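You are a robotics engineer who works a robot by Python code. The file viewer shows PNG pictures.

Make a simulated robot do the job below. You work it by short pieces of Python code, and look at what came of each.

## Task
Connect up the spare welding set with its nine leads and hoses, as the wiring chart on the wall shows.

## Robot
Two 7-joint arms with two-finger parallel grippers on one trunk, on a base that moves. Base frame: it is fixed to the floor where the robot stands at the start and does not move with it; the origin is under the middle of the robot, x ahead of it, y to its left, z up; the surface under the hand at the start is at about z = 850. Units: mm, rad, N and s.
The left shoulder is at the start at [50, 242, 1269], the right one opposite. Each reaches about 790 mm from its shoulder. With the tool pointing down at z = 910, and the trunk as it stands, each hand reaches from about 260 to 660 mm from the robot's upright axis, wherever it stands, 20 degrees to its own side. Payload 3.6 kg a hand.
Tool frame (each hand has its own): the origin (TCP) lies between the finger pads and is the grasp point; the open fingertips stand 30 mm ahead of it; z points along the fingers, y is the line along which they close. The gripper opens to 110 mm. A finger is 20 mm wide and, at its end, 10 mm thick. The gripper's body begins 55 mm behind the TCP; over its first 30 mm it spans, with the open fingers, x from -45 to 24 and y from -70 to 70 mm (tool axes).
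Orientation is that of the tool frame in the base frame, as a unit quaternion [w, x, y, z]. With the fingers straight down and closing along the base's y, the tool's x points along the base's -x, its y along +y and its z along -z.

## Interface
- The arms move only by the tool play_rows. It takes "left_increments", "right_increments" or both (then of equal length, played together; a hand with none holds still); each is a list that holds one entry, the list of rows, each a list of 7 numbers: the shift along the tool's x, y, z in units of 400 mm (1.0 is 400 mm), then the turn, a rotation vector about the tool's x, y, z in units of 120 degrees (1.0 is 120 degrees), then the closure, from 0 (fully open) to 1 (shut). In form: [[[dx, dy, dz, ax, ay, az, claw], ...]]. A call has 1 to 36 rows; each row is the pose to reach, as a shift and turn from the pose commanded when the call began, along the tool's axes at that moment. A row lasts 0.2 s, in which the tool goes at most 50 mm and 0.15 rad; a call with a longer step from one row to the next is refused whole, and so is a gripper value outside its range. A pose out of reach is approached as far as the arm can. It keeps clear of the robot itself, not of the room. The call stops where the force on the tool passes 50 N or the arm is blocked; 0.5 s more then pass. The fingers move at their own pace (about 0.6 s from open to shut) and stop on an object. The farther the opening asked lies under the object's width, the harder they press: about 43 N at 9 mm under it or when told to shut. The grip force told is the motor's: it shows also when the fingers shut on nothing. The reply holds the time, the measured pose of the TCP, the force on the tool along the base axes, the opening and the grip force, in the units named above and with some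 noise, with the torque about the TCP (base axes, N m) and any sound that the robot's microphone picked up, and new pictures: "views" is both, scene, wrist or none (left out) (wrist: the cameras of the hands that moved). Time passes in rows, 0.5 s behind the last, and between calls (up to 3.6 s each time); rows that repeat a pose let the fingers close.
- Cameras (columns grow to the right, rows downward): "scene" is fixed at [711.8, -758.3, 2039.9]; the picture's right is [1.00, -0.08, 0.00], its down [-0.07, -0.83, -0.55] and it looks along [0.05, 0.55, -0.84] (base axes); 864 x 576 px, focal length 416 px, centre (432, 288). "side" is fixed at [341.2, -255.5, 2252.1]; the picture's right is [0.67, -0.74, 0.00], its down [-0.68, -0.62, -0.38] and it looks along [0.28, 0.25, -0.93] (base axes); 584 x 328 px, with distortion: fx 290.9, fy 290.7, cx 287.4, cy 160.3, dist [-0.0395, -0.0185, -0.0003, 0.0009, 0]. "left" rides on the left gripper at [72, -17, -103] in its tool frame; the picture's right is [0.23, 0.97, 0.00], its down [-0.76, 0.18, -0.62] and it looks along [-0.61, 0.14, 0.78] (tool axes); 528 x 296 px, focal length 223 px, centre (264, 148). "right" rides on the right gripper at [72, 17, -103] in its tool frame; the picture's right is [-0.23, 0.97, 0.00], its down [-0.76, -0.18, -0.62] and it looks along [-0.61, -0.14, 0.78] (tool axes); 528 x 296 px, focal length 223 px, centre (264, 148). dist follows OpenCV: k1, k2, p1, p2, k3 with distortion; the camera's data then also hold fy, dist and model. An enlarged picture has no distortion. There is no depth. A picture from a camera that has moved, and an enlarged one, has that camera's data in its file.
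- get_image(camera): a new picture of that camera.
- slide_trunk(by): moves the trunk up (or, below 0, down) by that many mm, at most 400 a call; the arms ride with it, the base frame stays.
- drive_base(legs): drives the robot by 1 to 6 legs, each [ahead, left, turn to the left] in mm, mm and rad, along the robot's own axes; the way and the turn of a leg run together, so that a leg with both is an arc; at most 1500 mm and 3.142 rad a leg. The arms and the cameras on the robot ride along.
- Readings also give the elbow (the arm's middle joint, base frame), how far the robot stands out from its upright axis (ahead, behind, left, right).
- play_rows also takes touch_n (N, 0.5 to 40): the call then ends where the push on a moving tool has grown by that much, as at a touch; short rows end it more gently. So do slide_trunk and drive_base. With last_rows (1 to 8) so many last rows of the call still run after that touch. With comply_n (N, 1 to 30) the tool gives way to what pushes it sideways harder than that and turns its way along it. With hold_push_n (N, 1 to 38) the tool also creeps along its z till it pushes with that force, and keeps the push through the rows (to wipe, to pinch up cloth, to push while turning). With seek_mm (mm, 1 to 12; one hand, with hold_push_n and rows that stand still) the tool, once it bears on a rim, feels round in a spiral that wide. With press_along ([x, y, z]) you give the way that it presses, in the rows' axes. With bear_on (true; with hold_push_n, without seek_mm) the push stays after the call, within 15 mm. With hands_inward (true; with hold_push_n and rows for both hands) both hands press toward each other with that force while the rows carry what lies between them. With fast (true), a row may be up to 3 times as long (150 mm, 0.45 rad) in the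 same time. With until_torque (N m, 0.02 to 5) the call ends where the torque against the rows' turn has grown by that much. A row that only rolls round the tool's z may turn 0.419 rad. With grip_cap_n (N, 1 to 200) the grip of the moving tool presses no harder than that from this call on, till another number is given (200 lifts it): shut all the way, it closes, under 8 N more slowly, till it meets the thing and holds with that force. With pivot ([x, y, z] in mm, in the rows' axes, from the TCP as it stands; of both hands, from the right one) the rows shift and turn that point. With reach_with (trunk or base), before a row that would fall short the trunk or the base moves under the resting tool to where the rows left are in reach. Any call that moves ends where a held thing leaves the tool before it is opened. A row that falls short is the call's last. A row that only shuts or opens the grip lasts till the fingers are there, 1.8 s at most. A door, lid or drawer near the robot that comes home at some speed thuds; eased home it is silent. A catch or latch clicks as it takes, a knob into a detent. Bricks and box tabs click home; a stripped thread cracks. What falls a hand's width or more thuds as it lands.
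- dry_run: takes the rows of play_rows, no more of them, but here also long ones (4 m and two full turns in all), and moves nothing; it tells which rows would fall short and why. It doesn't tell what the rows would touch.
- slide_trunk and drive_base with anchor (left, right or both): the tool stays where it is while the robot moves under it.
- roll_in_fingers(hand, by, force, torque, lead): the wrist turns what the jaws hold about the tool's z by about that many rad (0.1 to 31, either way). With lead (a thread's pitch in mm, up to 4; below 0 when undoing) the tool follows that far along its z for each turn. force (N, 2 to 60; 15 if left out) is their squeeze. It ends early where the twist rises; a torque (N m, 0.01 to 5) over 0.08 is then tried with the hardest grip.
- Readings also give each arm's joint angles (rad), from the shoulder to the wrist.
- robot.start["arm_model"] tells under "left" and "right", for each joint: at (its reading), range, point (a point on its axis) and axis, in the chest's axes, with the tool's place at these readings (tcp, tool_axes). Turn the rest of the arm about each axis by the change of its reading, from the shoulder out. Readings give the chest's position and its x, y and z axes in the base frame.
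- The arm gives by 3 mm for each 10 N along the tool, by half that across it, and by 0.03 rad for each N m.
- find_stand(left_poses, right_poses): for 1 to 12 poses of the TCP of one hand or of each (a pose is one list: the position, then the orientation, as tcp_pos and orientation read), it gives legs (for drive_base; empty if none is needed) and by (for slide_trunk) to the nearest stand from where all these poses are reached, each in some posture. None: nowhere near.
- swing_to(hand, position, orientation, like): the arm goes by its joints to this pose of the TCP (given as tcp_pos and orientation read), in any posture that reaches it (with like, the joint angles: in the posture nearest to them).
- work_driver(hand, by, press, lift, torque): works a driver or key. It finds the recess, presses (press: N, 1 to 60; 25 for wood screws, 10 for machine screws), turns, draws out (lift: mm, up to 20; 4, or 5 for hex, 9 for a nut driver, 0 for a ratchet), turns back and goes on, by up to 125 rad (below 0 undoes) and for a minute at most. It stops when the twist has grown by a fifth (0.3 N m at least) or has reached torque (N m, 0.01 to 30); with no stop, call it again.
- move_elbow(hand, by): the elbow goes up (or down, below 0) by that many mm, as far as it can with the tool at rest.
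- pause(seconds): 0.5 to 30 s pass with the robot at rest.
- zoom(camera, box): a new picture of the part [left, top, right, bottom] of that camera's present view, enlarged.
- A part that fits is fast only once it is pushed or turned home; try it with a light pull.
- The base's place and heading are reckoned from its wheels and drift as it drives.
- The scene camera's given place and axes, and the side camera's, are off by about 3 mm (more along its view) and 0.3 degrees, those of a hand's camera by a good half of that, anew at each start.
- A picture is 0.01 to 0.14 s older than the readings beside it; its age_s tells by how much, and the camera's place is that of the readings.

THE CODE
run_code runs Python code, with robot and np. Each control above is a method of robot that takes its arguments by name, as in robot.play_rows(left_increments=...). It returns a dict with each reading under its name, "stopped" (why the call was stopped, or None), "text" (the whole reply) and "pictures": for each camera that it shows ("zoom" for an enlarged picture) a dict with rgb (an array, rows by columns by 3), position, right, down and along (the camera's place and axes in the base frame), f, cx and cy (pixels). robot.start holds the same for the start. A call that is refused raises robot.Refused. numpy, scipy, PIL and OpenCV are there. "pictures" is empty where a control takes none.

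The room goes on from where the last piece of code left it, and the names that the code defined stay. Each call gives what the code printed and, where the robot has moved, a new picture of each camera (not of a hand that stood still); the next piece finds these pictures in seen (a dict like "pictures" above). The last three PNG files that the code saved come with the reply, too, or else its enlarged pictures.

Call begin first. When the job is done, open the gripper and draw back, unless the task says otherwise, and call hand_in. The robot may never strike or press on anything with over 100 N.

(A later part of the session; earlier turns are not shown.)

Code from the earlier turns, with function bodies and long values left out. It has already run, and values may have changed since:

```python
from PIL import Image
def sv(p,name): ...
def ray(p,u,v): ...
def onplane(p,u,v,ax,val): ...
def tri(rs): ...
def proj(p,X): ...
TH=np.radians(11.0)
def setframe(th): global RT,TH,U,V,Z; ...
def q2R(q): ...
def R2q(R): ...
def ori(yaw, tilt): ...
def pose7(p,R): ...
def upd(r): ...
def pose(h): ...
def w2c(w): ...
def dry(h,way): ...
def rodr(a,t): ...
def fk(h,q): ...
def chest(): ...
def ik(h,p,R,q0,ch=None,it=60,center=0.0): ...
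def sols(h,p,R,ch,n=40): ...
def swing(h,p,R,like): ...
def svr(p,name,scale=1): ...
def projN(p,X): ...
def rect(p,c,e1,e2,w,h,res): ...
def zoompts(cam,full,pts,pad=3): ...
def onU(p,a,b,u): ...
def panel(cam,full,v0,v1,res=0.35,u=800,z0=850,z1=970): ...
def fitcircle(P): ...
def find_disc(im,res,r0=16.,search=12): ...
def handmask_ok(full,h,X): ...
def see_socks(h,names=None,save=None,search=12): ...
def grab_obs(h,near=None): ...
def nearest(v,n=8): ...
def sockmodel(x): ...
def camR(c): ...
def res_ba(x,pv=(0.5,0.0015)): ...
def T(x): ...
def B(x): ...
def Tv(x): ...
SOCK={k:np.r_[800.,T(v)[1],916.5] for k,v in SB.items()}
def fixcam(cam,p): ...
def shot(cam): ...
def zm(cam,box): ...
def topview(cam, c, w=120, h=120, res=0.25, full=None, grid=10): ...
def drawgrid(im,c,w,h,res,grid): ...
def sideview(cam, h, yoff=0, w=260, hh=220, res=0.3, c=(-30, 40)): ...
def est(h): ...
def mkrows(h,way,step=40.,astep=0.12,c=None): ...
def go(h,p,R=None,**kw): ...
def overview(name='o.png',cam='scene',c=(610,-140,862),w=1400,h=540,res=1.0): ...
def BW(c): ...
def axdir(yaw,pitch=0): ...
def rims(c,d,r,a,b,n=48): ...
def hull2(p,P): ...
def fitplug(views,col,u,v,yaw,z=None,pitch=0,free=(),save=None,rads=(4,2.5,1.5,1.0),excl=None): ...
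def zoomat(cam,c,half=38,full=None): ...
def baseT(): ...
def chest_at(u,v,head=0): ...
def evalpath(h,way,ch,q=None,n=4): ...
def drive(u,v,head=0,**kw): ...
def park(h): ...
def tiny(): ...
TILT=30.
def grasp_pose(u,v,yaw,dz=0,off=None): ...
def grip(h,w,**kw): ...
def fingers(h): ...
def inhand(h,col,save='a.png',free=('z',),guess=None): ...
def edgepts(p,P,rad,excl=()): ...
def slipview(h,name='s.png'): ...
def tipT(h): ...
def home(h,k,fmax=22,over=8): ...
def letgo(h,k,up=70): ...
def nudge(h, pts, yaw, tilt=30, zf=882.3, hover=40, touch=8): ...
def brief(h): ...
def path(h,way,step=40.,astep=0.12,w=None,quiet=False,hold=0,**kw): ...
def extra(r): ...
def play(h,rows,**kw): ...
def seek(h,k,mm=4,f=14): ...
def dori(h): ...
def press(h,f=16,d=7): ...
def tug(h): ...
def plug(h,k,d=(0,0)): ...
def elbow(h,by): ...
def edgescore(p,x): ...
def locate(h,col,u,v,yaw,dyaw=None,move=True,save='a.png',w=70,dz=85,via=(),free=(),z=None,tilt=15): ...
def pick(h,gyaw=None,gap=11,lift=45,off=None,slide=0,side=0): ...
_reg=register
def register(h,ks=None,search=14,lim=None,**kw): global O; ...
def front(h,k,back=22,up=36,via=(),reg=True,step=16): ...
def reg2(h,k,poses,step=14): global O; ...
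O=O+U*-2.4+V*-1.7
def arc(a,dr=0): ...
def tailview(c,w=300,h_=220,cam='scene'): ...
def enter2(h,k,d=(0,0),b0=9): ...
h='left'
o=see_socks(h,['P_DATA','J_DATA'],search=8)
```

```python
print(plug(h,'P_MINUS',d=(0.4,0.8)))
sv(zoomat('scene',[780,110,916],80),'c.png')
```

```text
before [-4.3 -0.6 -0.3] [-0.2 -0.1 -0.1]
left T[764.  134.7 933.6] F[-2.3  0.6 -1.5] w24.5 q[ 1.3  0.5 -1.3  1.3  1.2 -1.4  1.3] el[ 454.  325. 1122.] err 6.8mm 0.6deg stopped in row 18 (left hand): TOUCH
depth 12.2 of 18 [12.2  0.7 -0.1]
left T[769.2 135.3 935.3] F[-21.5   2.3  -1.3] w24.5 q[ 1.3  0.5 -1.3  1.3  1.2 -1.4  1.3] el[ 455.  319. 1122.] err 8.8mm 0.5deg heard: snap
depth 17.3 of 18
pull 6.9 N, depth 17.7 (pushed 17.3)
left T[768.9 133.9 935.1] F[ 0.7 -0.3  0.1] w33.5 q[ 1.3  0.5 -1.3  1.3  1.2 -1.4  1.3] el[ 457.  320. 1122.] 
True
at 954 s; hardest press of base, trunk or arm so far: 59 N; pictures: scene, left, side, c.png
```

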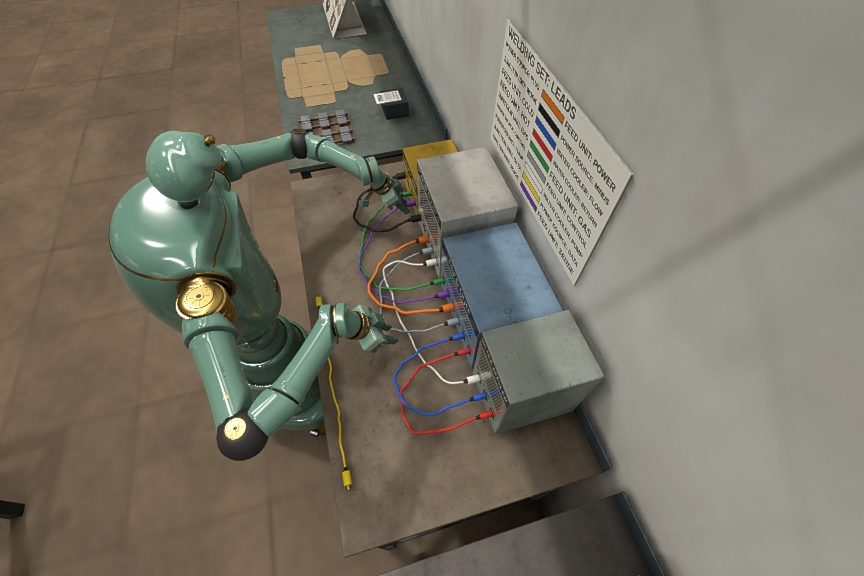

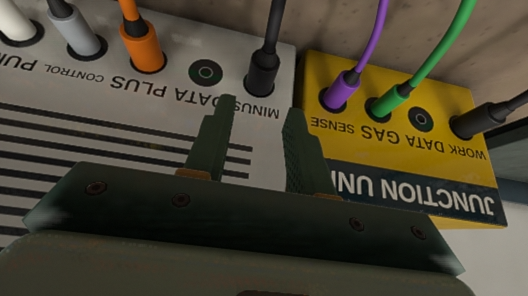

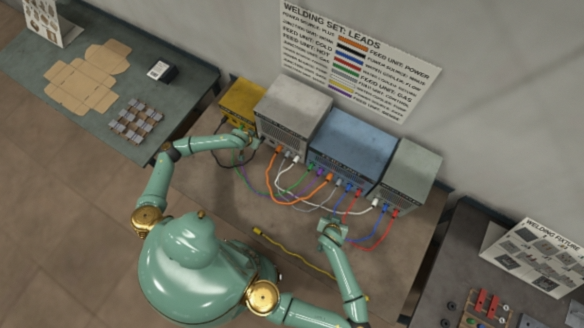

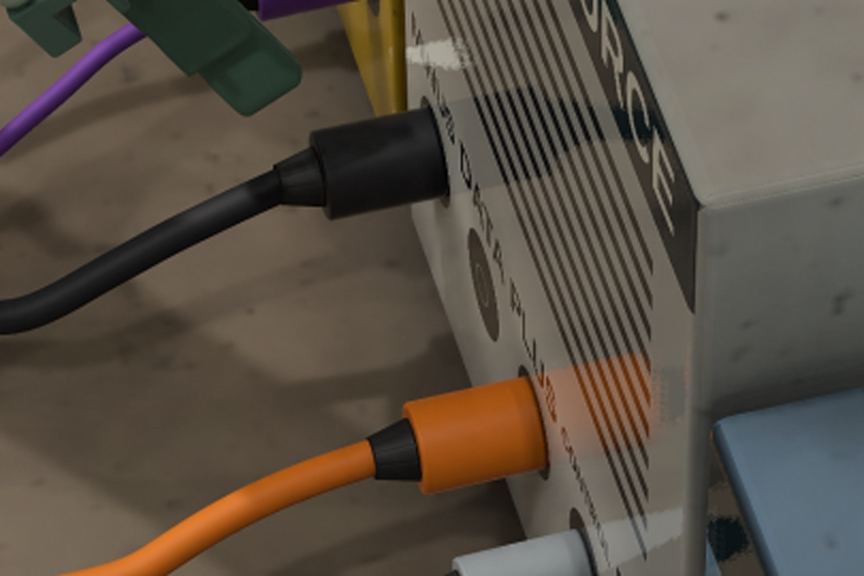

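```python
go('left',B([660,160,1055]),ori(-5,TILT),step=20,quiet=True); park('left')
drive(26,-20)
h='right'
overview('b.png',w=1401,cam='scene')
x=locate(h,'yellow',387,-80,90,dyaw=-20,dz=100,tilt=8,w=90,via=[(B([440,-220,1020]),ori(40,20))])
print(brief(h))
```

```text
base [ 21.4 -15.7   0. ] 0.99  
plug yellow [388.4 -90.9 863.   87.7  -0. ] rms 0.50
right T[ 377.6 -103.   982. ] F[0.5 0.2 0.3] w89.5 q[ 1.6  0.6 -1.7  2.2  1.9 -1.6  0.9] el[ 359. -416. 1203.]
at 961 s; hardest press of base, trunk or arm so far: 59 N; pictures: scene, right, left, side, b.png, a.png
```

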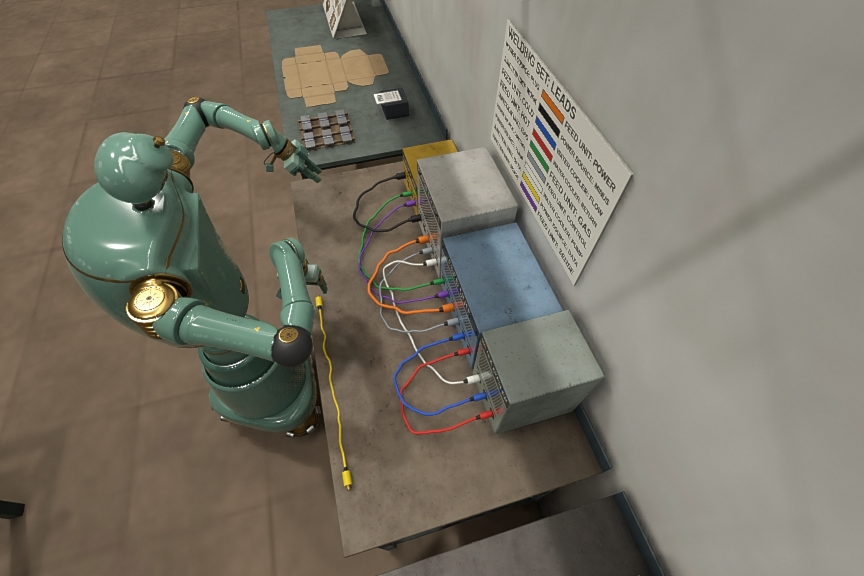

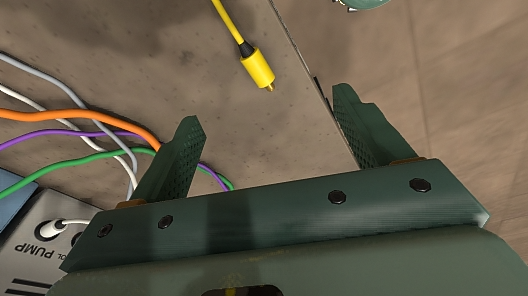

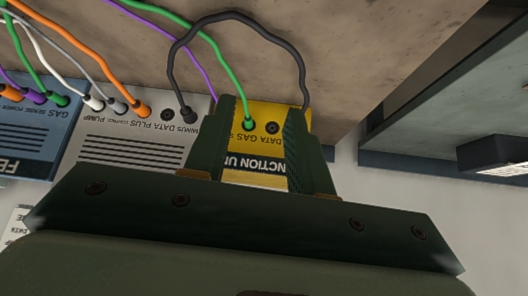

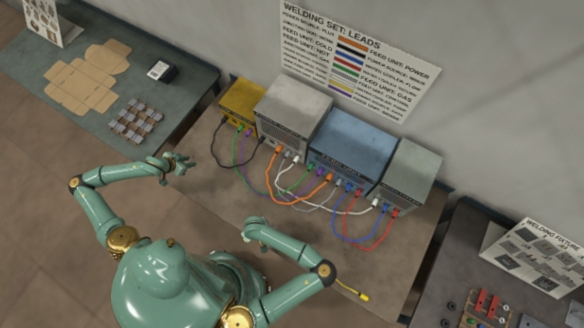

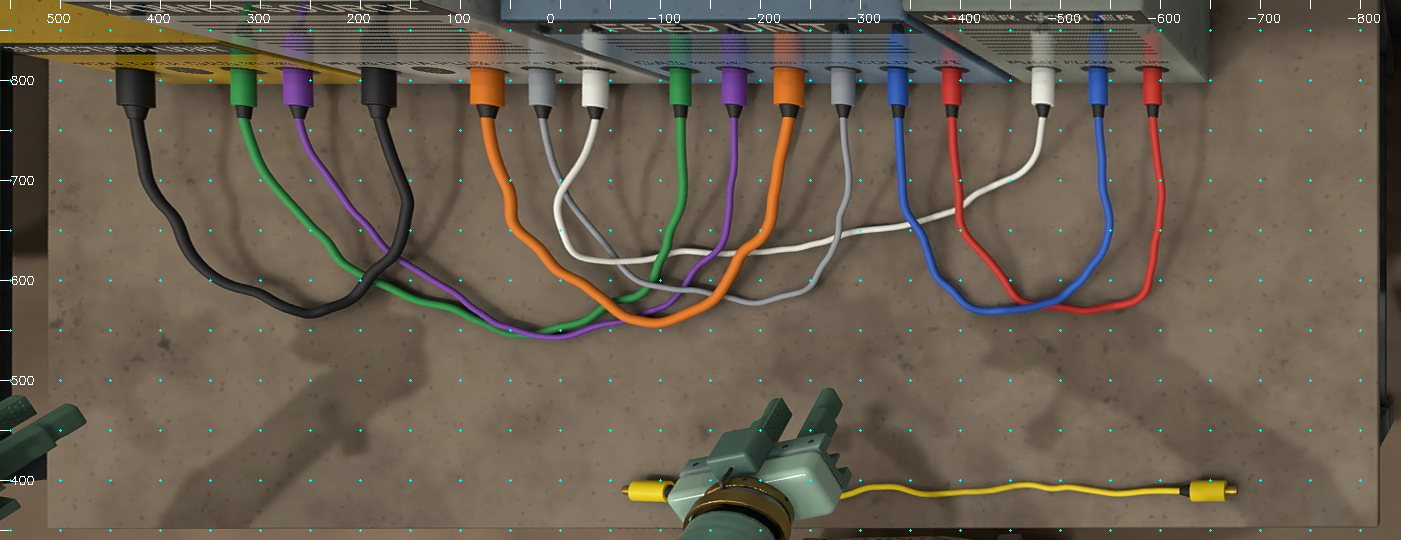

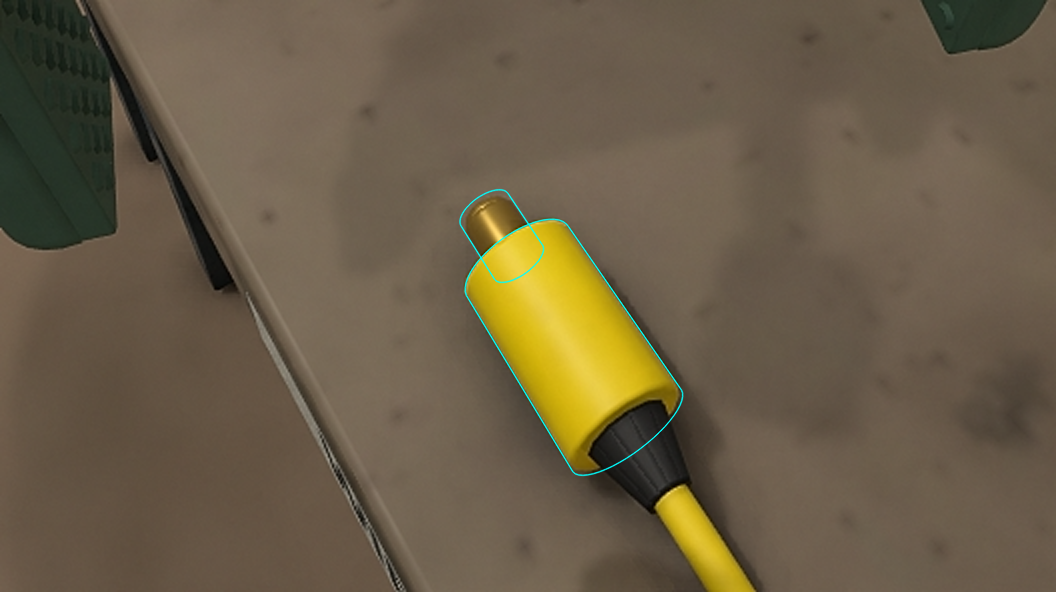

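```python
ok=pick(h,lift=0); print(ok,brief(h))
if ok:
    p,R_=pose(h); r=path(h,[(p+Z*20+V*10+U*2,R_),(p+Z*45+V*70+U*18,ori(85,TILT)),(B([450,50,940]),ori(80,TILT))],step=8)
    slipview(h); overview('b.png',w=1401,cam='scene')
```

```text
right T[ 387.6 -105.2  881.2] F[-0.8 -1.3  1.6] w32.4 q[ 1.1  0.8 -1.6  2.1  1.5 -1.1  0. ] el[ 290. -467. 1102.] err 3.5mm 0.3deg stopped in row 9 (right hand): TOUCH
right T[ 388.6 -102.7  883.6] F[ 0.1 -0.6  0.7] w19.0 q[ 1.1  0.8 -1.6  2.1  1.5 -1.1  0.1] el[ 293. -467. 1102.] 
touch z 881.2 tip [ 40.9   0.  -19.2]
True right T[ 388.6 -102.7  883.6] F[ 0.1 -0.6  0.7] w19.0 q[ 1.1  0.8 -1.6  2.1  1.5 -1.1  0.1] el[ 293. -467. 1102.]
right T[448.6  50.5 939.9] F[-0.2 -0.9  0.3] w19.0 q[ 1.3  0.3 -1.5  1.8  1.5 -1.2  0.4] el[ 378. -325. 1113.] err 1.5mm 0.3deg
at 973 s; hardest press of base, trunk or arm so far: 59 N; pictures: scene, right, side, s.png, b.png
```

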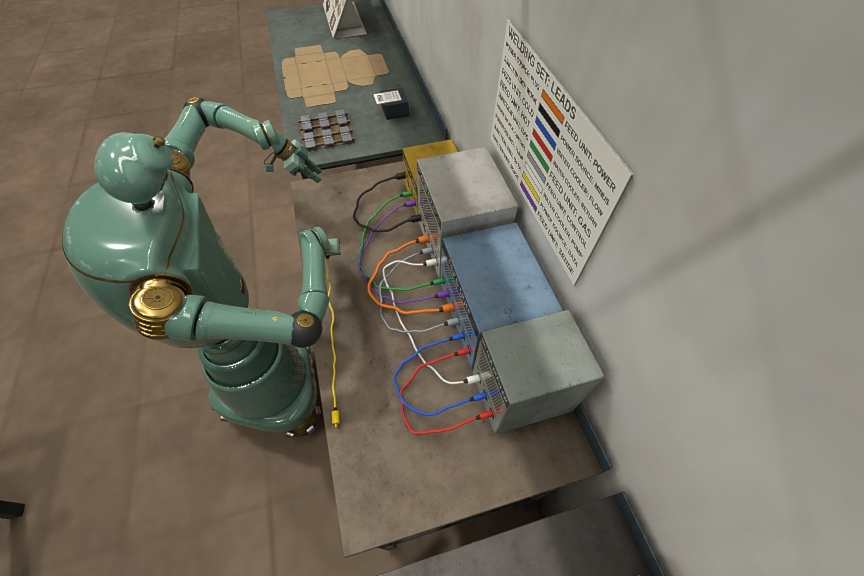

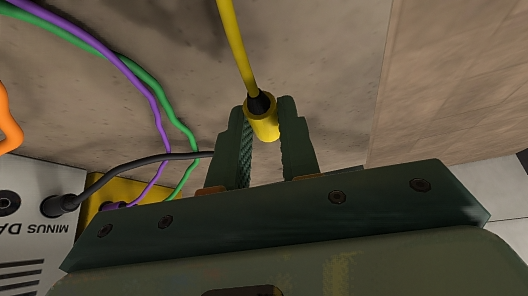

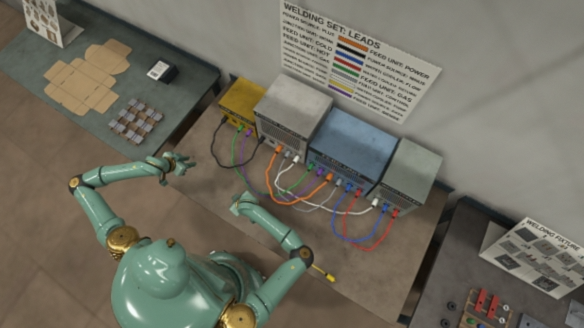

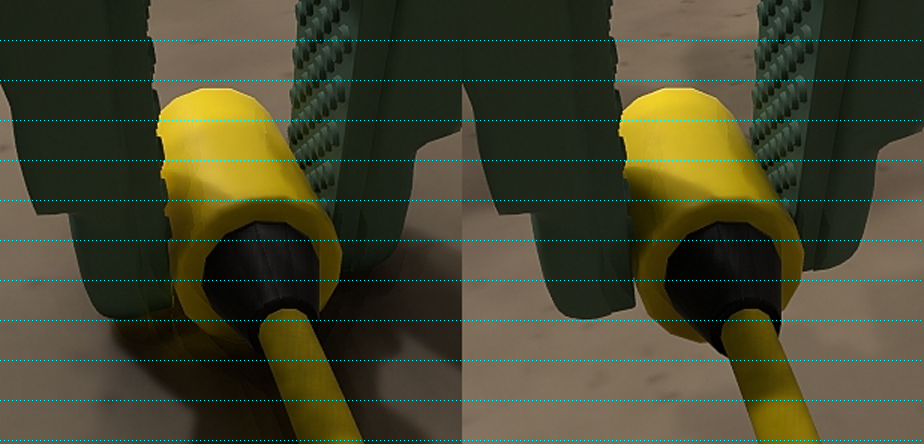

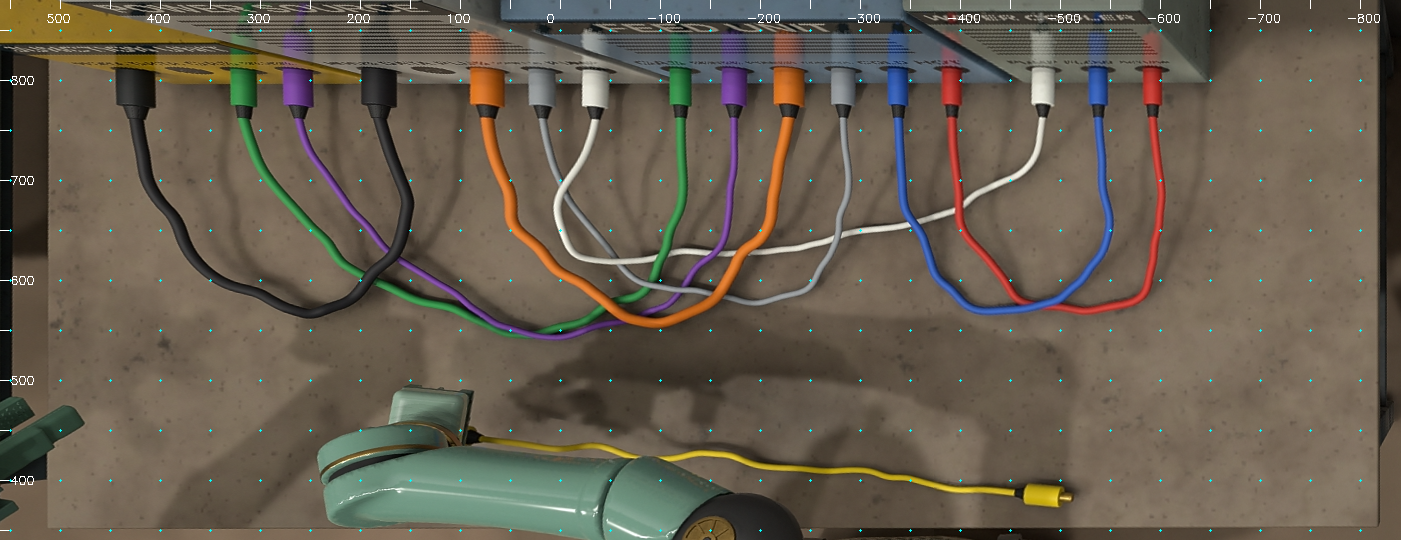

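```python
def trail(t,pts,L=537):
    t=np.array(t,float); out=[]
    for a,b in zip(pts[:-1],pts[1:]):
        for s in np.linspace(0,1,40):
            p=np.array(a)*(1-s)+np.array(b)*s; Lh=np.sqrt(L**2-(p[2]-19-863)**2)-0.08*max(0,p[2]-940); d=p[:2]-t; n=np.linalg.norm(d)
            if n>Lh: t+=d/n*(n-Lh)
        out.append((t.round(0).tolist(),round(Lh-n)))
    return out
for pts in ([[449,50,940],[520,90,980],[600,200,1020],[690,340,1020],[737,316,972]],
            [[449,50,940],[560,80,1000],[640,180,1030],[700,330,1030],[737,316,972]],
            [[449,50,940],[510,90,980],[540,380,1000],[690,350,1020],[737,316,972]],
            [[449,50,940],[560,80,1000],[580,380,1000],[690,350,1020],[737,316,972]]):
    print(trail([384,-483],pts))
```

```text
[([396.0, -420.0], -2), ([435.0, -285.0], -4), ([493.0, -133.0], -4), ([493.0, -133.0], 16)]
[([400.0, -414.0], -2), ([446.0, -290.0], -3), ([507.0, -141.0], -4), ([507.0, -141.0], 15)]
[([395.0, -422.0], -2), ([452.0, -131.0], -8), ([460.0, -108.0], -1), ([460.0, -108.0], 20)]
[([400.0, -414.0], -2), ([474.0, -128.0], -8), ([478.0, -117.0], -1), ([478.0, -117.0], 23)]
at 973 s; hardest press of base, trunk or arm so far: 59 N; pictures: none, as the robot has not moved
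```

```python
r=go(h,B([525,78,990]),ori(75,TILT),step=10,astep=0.06)
r=drive(55,300,touch_n=12)
print(brief(h)); overview('b.png',w=1401,cam='scene')
```

```text
right T[525.   79.5 989.8] F[-0.7  0.1 -1.1] w19.0 q[ 1.4  0.2 -1.4  1.5  1.7 -1.3  0.3] el[ 391. -281. 1149.] err 1.5mm 0.3deg 
base [ 59.4 298.3   0. ] 0.7  
right T[561.1 393.2 989.6] F[ 0.   0.3 -0.4] w19.0 q[ 1.4  0.2 -1.4  1.5  1.7 -1.3  0.3] el[ 425.   36. 1146.]
at 982 s; hardest press of base, trunk or arm so far: 59 N; pictures: scene, right, left, side, b.png
```

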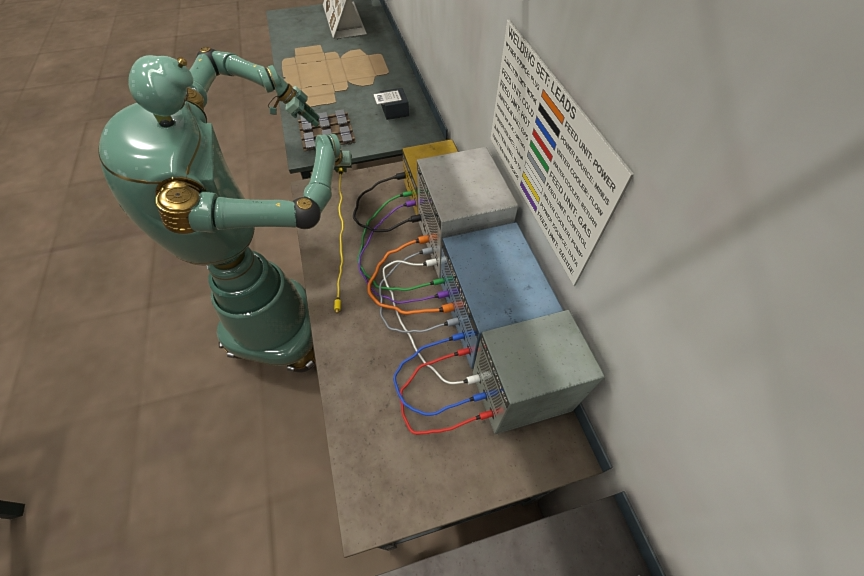

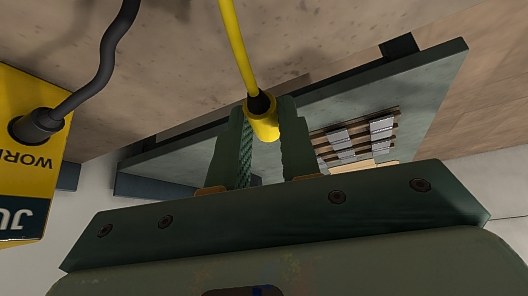

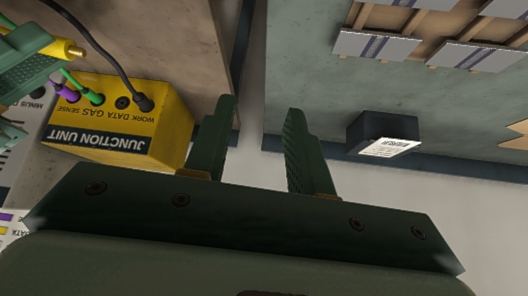

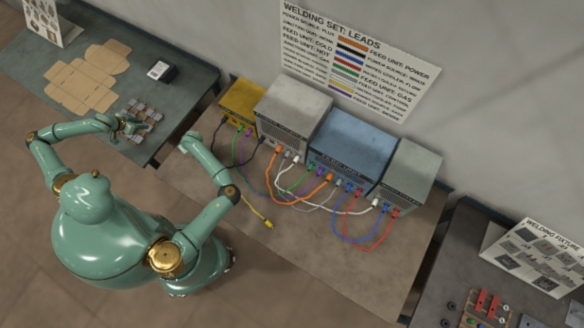

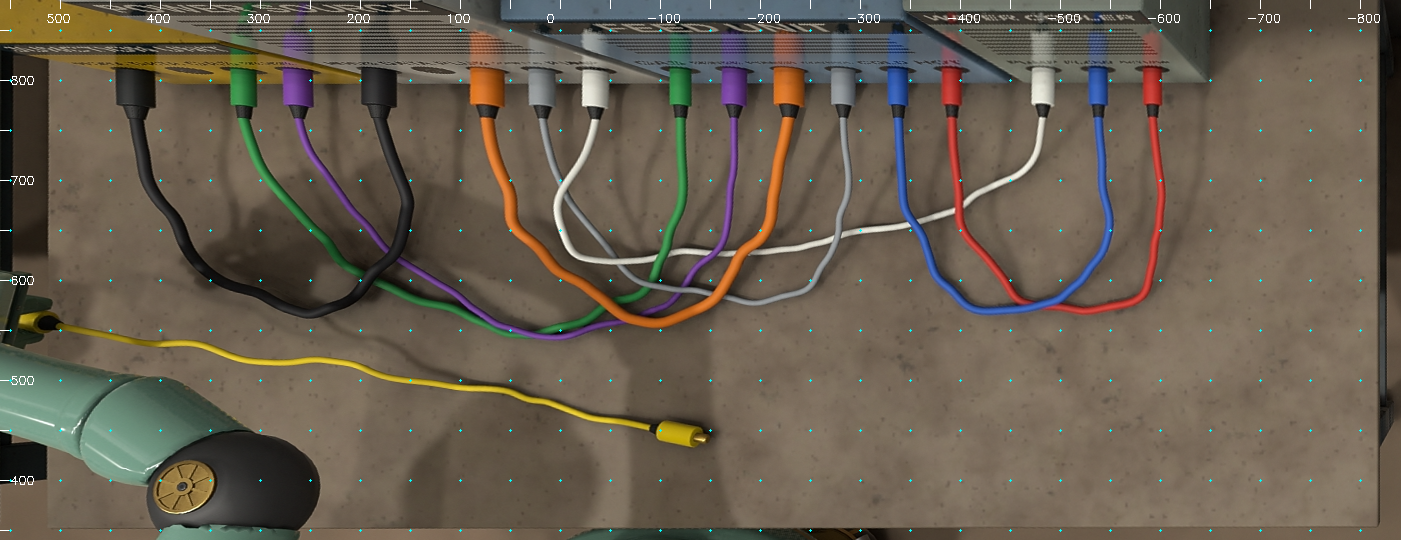

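```python
r=go(h,B([610,385,1010]),ori(55,TILT),step=10,astep=0.06)
r=drive(122,365,anchor='right')
print(brief(h))
r=path(h,[(B([670,360,1015]),ori(30,TILT)),(B([722,322,1005]),ori(0,TILT))],step=10,astep=0.06)
overview('b.png',w=1401,cam='scene'); slipview(h)
```

```text
right T[ 609.3  384.5 1008.8] F[ 0.4 -0.6  0.6] w19.0 q[ 1.5  0.1 -1.5  1.4  1.6 -1.3  0.7] el[ 430.   46. 1168.] err 1.5mm 0.2deg 
base [119.6 367.    0. ] 0.42  
right T[ 608.3  383.7 1009.6] F[-0.3  1.   0.1] w19.0 q[ 1.5  0.4 -1.5  1.8  1.5 -1.4  0.9] el[ 476.   25. 1169.]
right T[ 721.5  320.8 1005. ] F[-0.  -0.8 -0.2] w19.0 q[ 1.6  0.3 -1.6  1.5  1.4 -1.6  1.7] el[ 487.   65. 1186.] err 1.4mm 0.1deg
at 991 s; hardest press of base, trunk or arm so far: 59 N; pictures: scene, right, left, side, b.png, s.png
```

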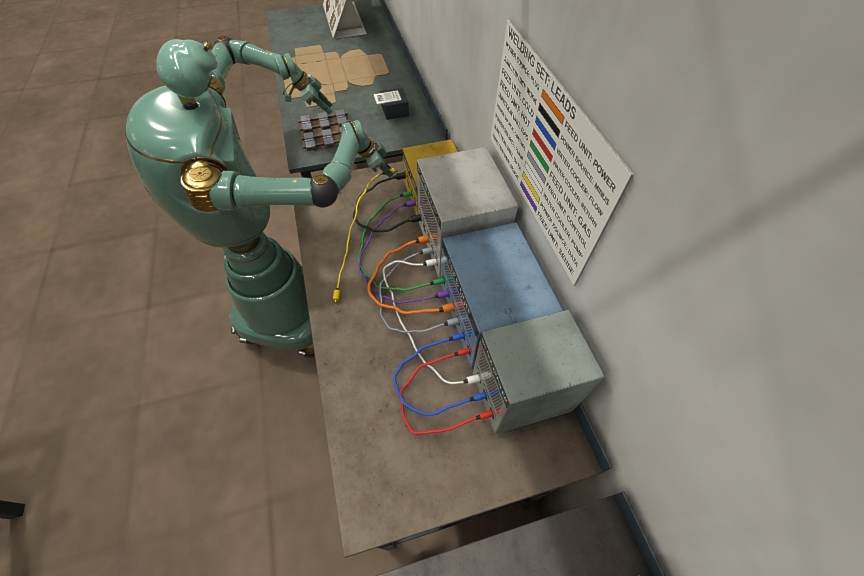

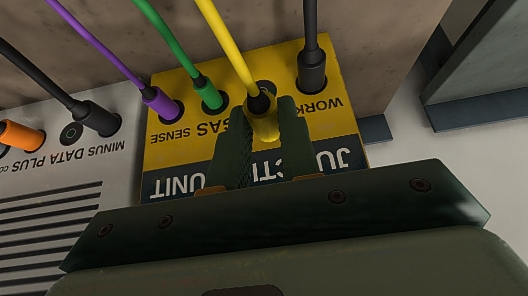

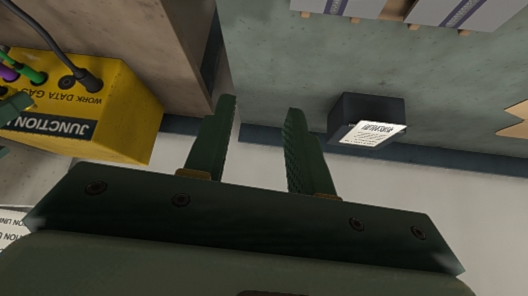

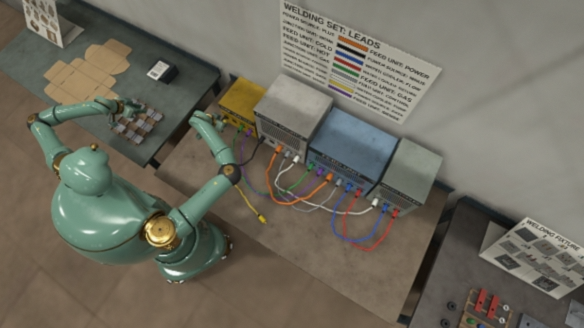

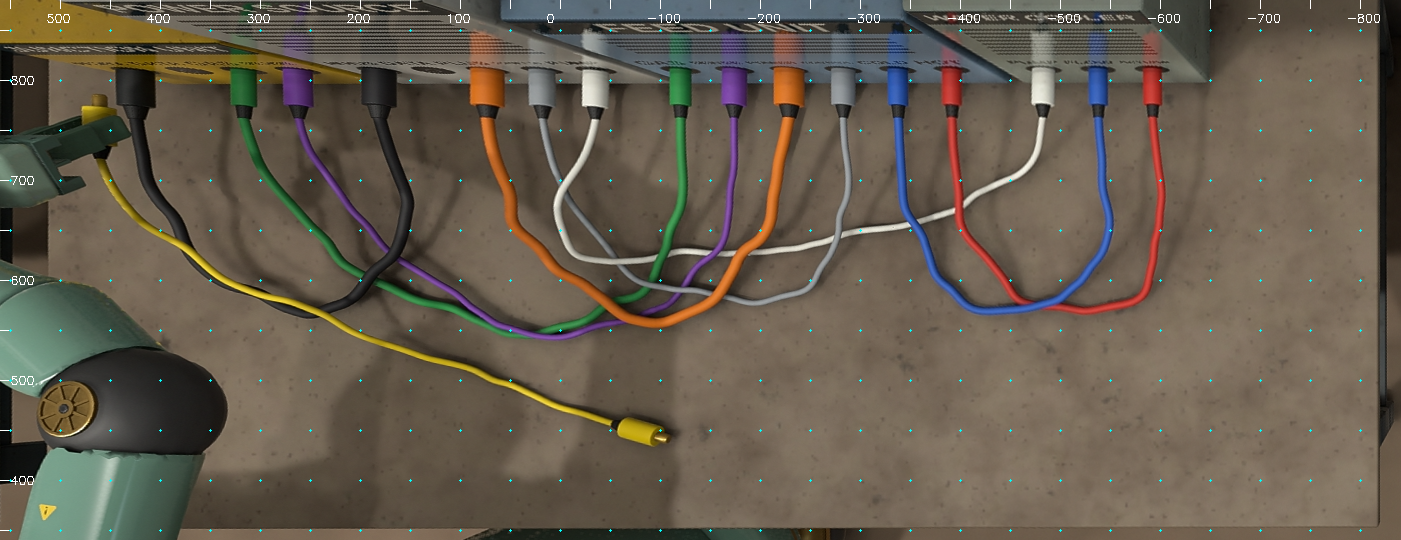

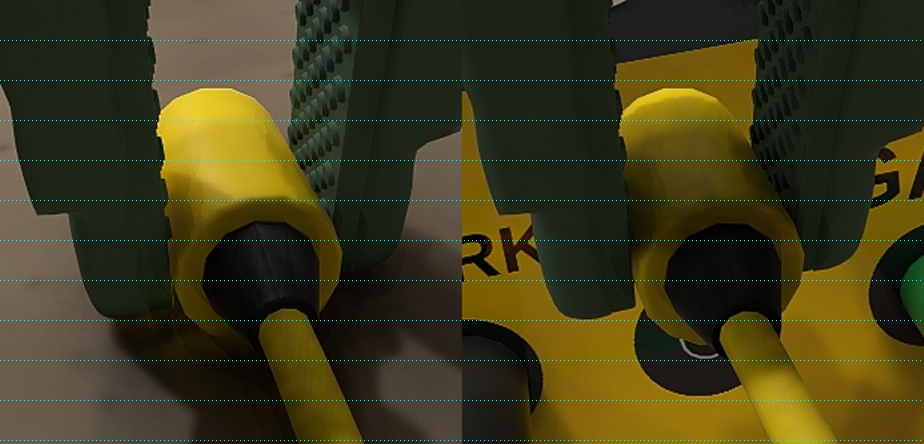

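```python
def meas(h,ks,search=16,save=None):
    o=see_socks(h,ks,search=search,save=save); out={}
    for k,v in o.items():
        pc=v['cam']['position']; X=pc+(v['X']-pc)*16.03/v['r']; out[k]=T(X)-SOCK[k]
        print(k,'plane',(T(v['X'])-SOCK[k]).round(1),'r %.2f'%v['r'],'ranged',out[k].round(1))
    return out
go(h,B([730,305,1000]),ori(-20,TILT),step=10,astep=0.06,hold=1,quiet=True); m1=meas(h,['J_DATA','P_DATA'],save='a.png')
go(h,B([730,328,1000]),ori(20,TILT),step=10,astep=0.06,hold=1,quiet=True); m2=meas(h,['J_DATA'],save='c.png')
Image.fromarray(tailview([440,-60])).save('b.png')
```

```text
J_DATA plane [ 0.  -2.1  0.6] r 15.94 ranged [ 1.  -2.4 -0.1]
P_DATA plane [ 0.  -1.5  0.6] r 16.09 ranged [-0.6 -0.5  1.1]
J_DATA plane [ 0.  -2.2  0.9] r 15.91 ranged [ 1.4 -2.2 -0.1]
at 995 s; hardest press of base, trunk or arm so far: 59 N; pictures: scene, right, side, a.png, c.png, b.png
```

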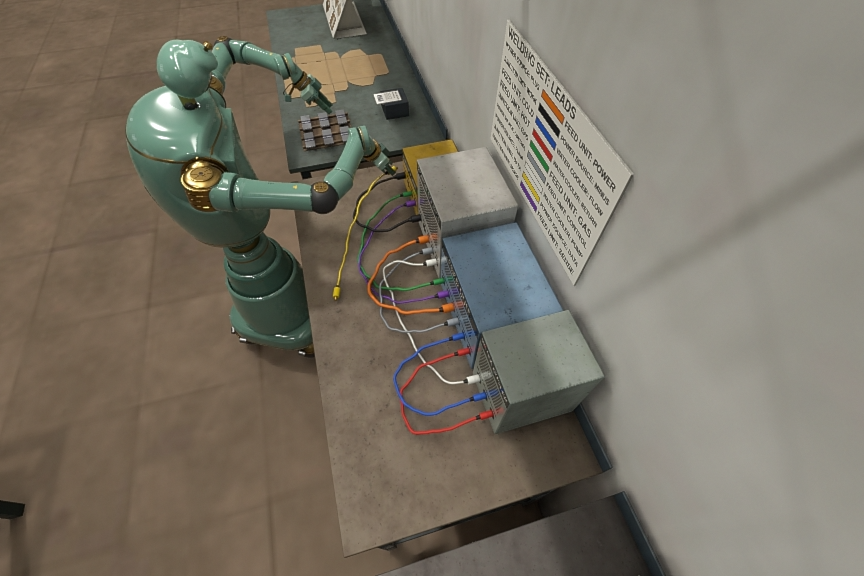

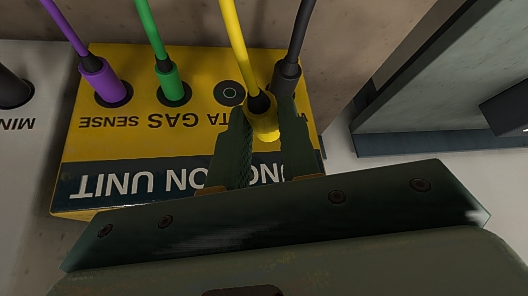

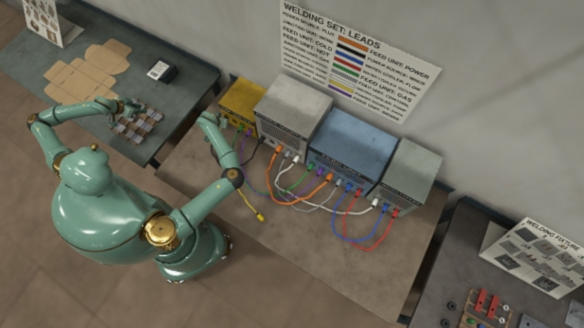

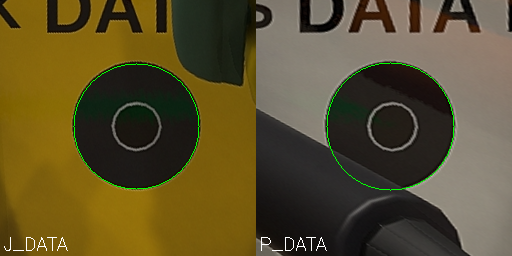

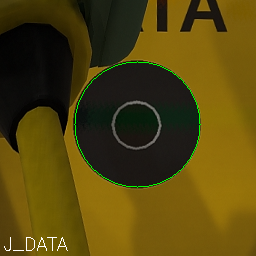

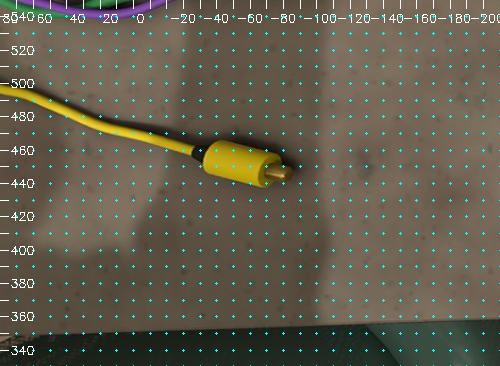

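```python
O=O+U*0.9+V*(-2.2)
front(h,'J_DATA',reg=False,step=8,up=40); print(brief(h))
Image.fromarray(tailview([440,-60])).save('b.png')
print(plug(h,'J_DATA',d=(0.0,0.6)))
sv(zoomat('scene',[780,316,916],80),'c.png'); Image.fromarray(tailview([440,-60])).save('a.png')
```

```text
right T[737.  315.9 973.8] F[ 0.3 -0.1  0. ] w19.0 q[ 1.5  0.3 -1.6  1.4  1.4 -1.5  1.6] el[ 488.   72. 1168.]
before [-3.4 -1.3 -0.3] [-0.   0.1 -0.3]
right T[765.3 316.3 936.5] F[-1.9 -1.5 -1.3] w19.0 q[ 1.4  0.2 -1.6  1.1  1.3 -1.4  1.5] el[ 486.   99. 1147.] err 6.9mm 0.5deg stopped in row 12 (right hand): TOUCH
depth 6.0 of 12 [6.  0.1 0.5]
right T[769.3 316.1 936.6] F[-9.8 -3.3  1.8] w19.0 q[ 1.4  0.2 -1.6  1.1  1.3 -1.4  1.5] el[ 488.  103. 1148.] err 9.9mm 0.4deg heard: snap | stopped in row 18 (right hand): TOUCH
depth 10.0 of 12
pull 5.0 N, depth 9.9 (pushed 10.0)
right T[770.1 317.1 938.1] F[-0.6 -0.2 -0.2] w29.3 q[ 1.4  0.2 -1.6  1.1  1.3 -1.4  1.5] el[ 486.  102. 1148.] 
True
at 1015 s; hardest press of base, trunk or arm so far: 59 N; pictures: scene, right, side, b.png, c.png, a.png
```

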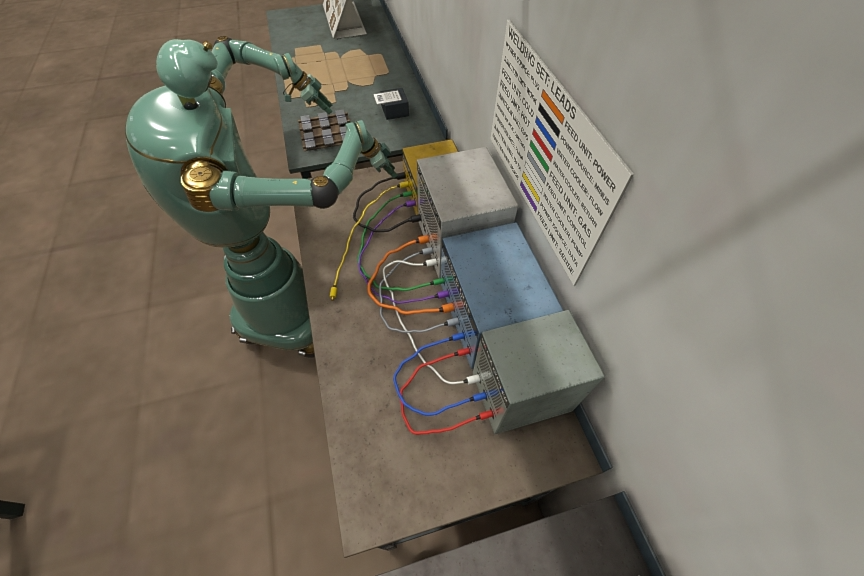

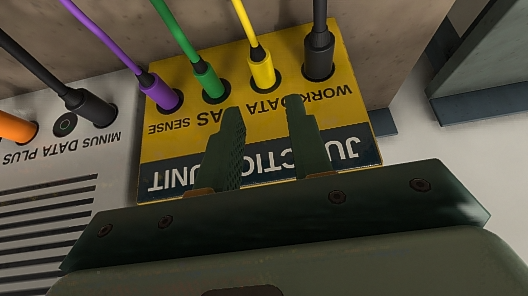

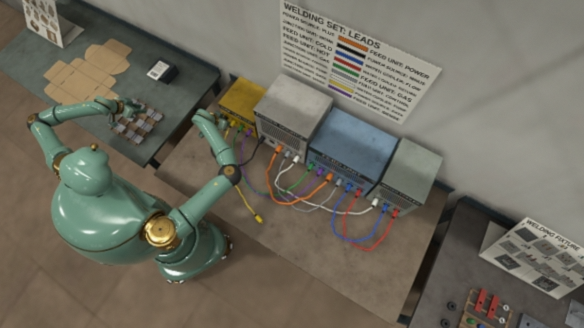

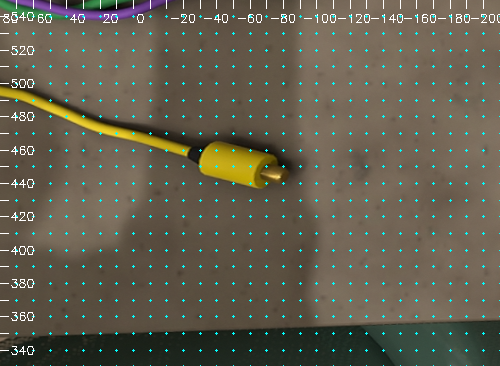

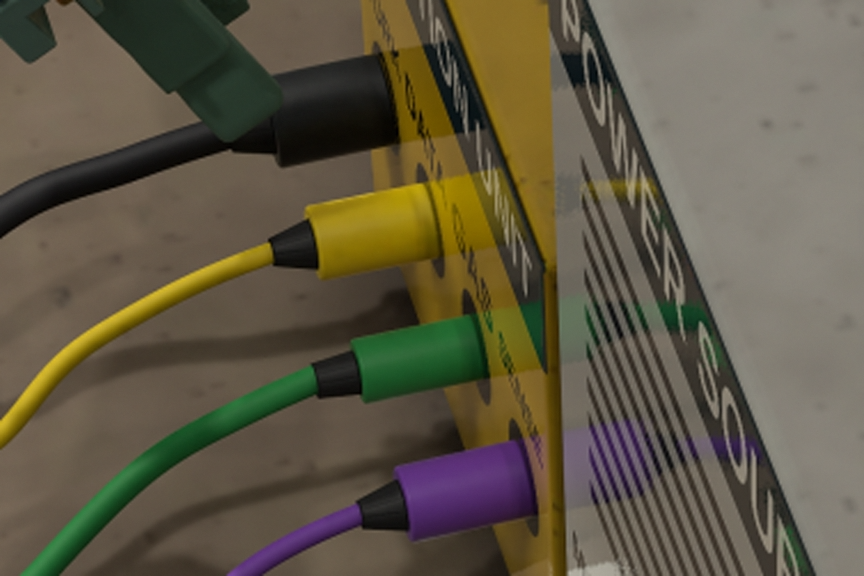

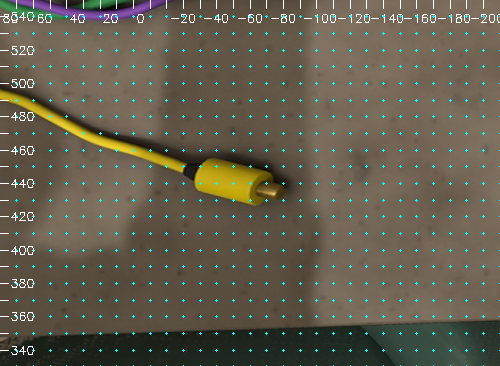

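```python
go(h,B([650,280,1055]),ori(5,TILT),step=20,quiet=True); park(h)
drive(40,-80)
h='left'
print(meas(h,['P_DATA'],search=20))
overview('b.png',w=1401,cam='scene')
x=locate(h,'yellow',438,-66,-103,dyaw=25,dz=100,tilt=8,w=90,via=[(B([450,100,1020]),ori(-40,20))])
print(brief(h))
```

```text
base [ 41.4 -85.3   0. ] 0.53  
P_DATA plane [ 0.  -6.  -0.2] r 16.14 ranged [-2.9 -4.9  1.1]
{'P_DATA': array([-2.863, -4.901,  1.062])}
plug yellow [ 437.9  -68.4  863.  -106.6   -0. ] rms 0.48
left T[432.8 -40.9 981.4] F[ 0.1 -0.2  0. ] w89.5 q[ 1.4  0.4 -1.4  2.   1.9 -1.9  0.7] el[ 381.  268. 1145.]
at 1025 s; hardest press of base, trunk or arm so far: 59 N; pictures: scene, right, left, side, b.png, a.png
```

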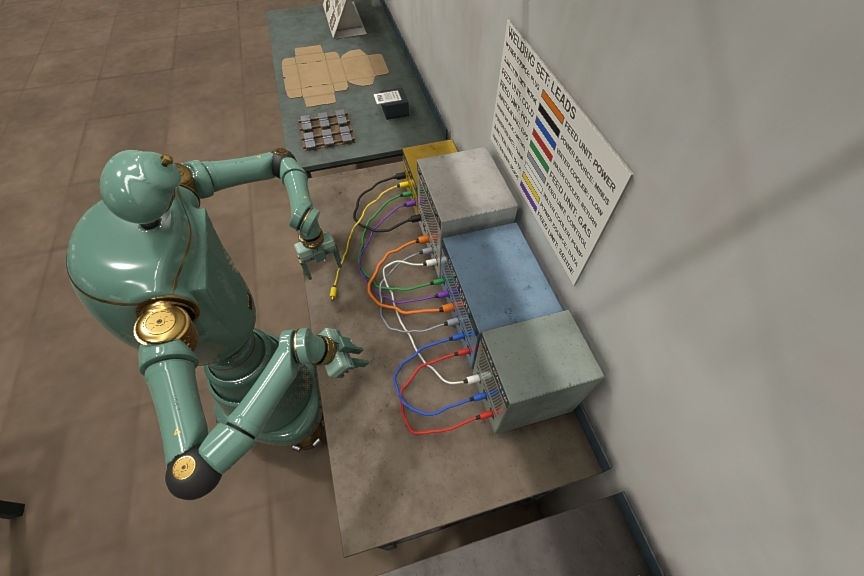

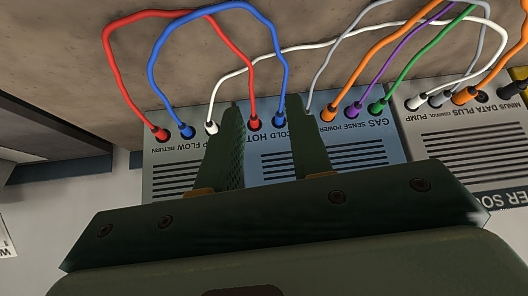

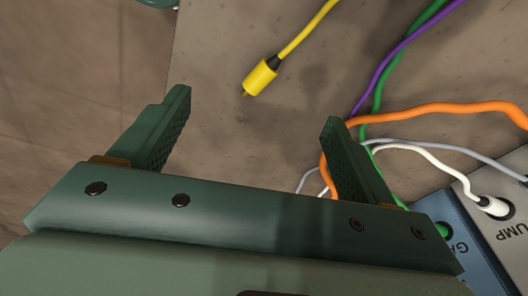

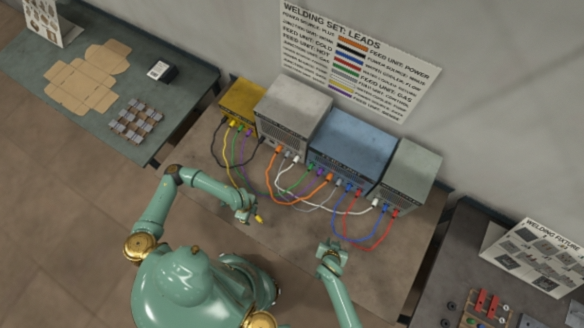

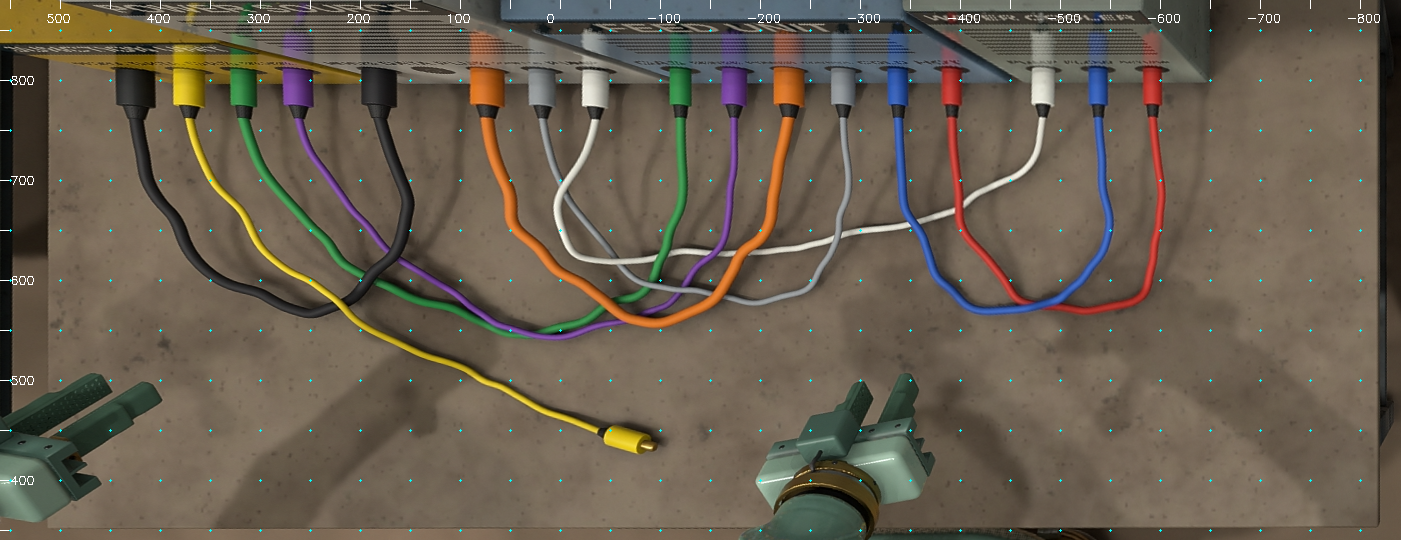

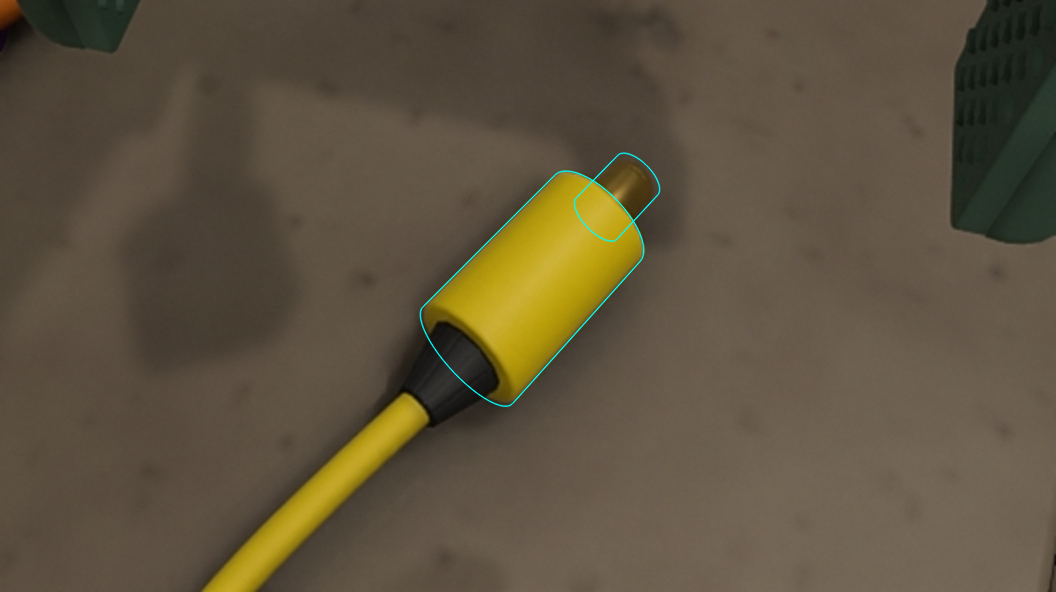

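```python
r=dry(h,[grasp_pose(x[0],x[1],x[3],42),grasp_pose(x[0],x[1],x[3],0)])
if 'every row' in r['text']:
    ok=pick(h,lift=0); print(ok,brief(h))
    if ok:
        p,R_=pose(h); go(h,p+Z*45+U*20+V*20,R_,step=8)
        slipview(h)
```

```text
5 every row is in reach
left T[440.8 -54.5 881.5] F[-0.5  0.4  1.3] w31.6 q[ 0.9  0.5 -1.2  1.8  1.8 -1.5 -0.3] el[ 316.  282. 1034.] err 3.8mm 0.2deg stopped in row 9 (left hand): TOUCH
left T[442.7 -57.3 882.5] F[ 0.3 -0.2  0.8] w19.1 q[ 0.9  0.5 -1.2  1.8  1.7 -1.6 -0.3] el[ 318.  279. 1034.] 
touch z 881.5 tip [ 41.    0.  -18.6]
True left T[442.7 -57.3 882.5] F[ 0.3 -0.2  0.8] w19.1 q[ 0.9  0.5 -1.2  1.8  1.7 -1.6 -0.3] el[ 318.  279. 1034.]
left T[461.6 -37.3 927.7] F[ 0.6 -0.2 -0.1] w19.1 q[ 1.   0.5 -1.2  1.8  1.9 -1.6 -0.3] el[ 336.  297. 1067.] err 1.2mm 0.1deg
at 1034 s; hardest press of base, trunk or arm so far: 59 N; pictures: scene, left, side, s.png
```

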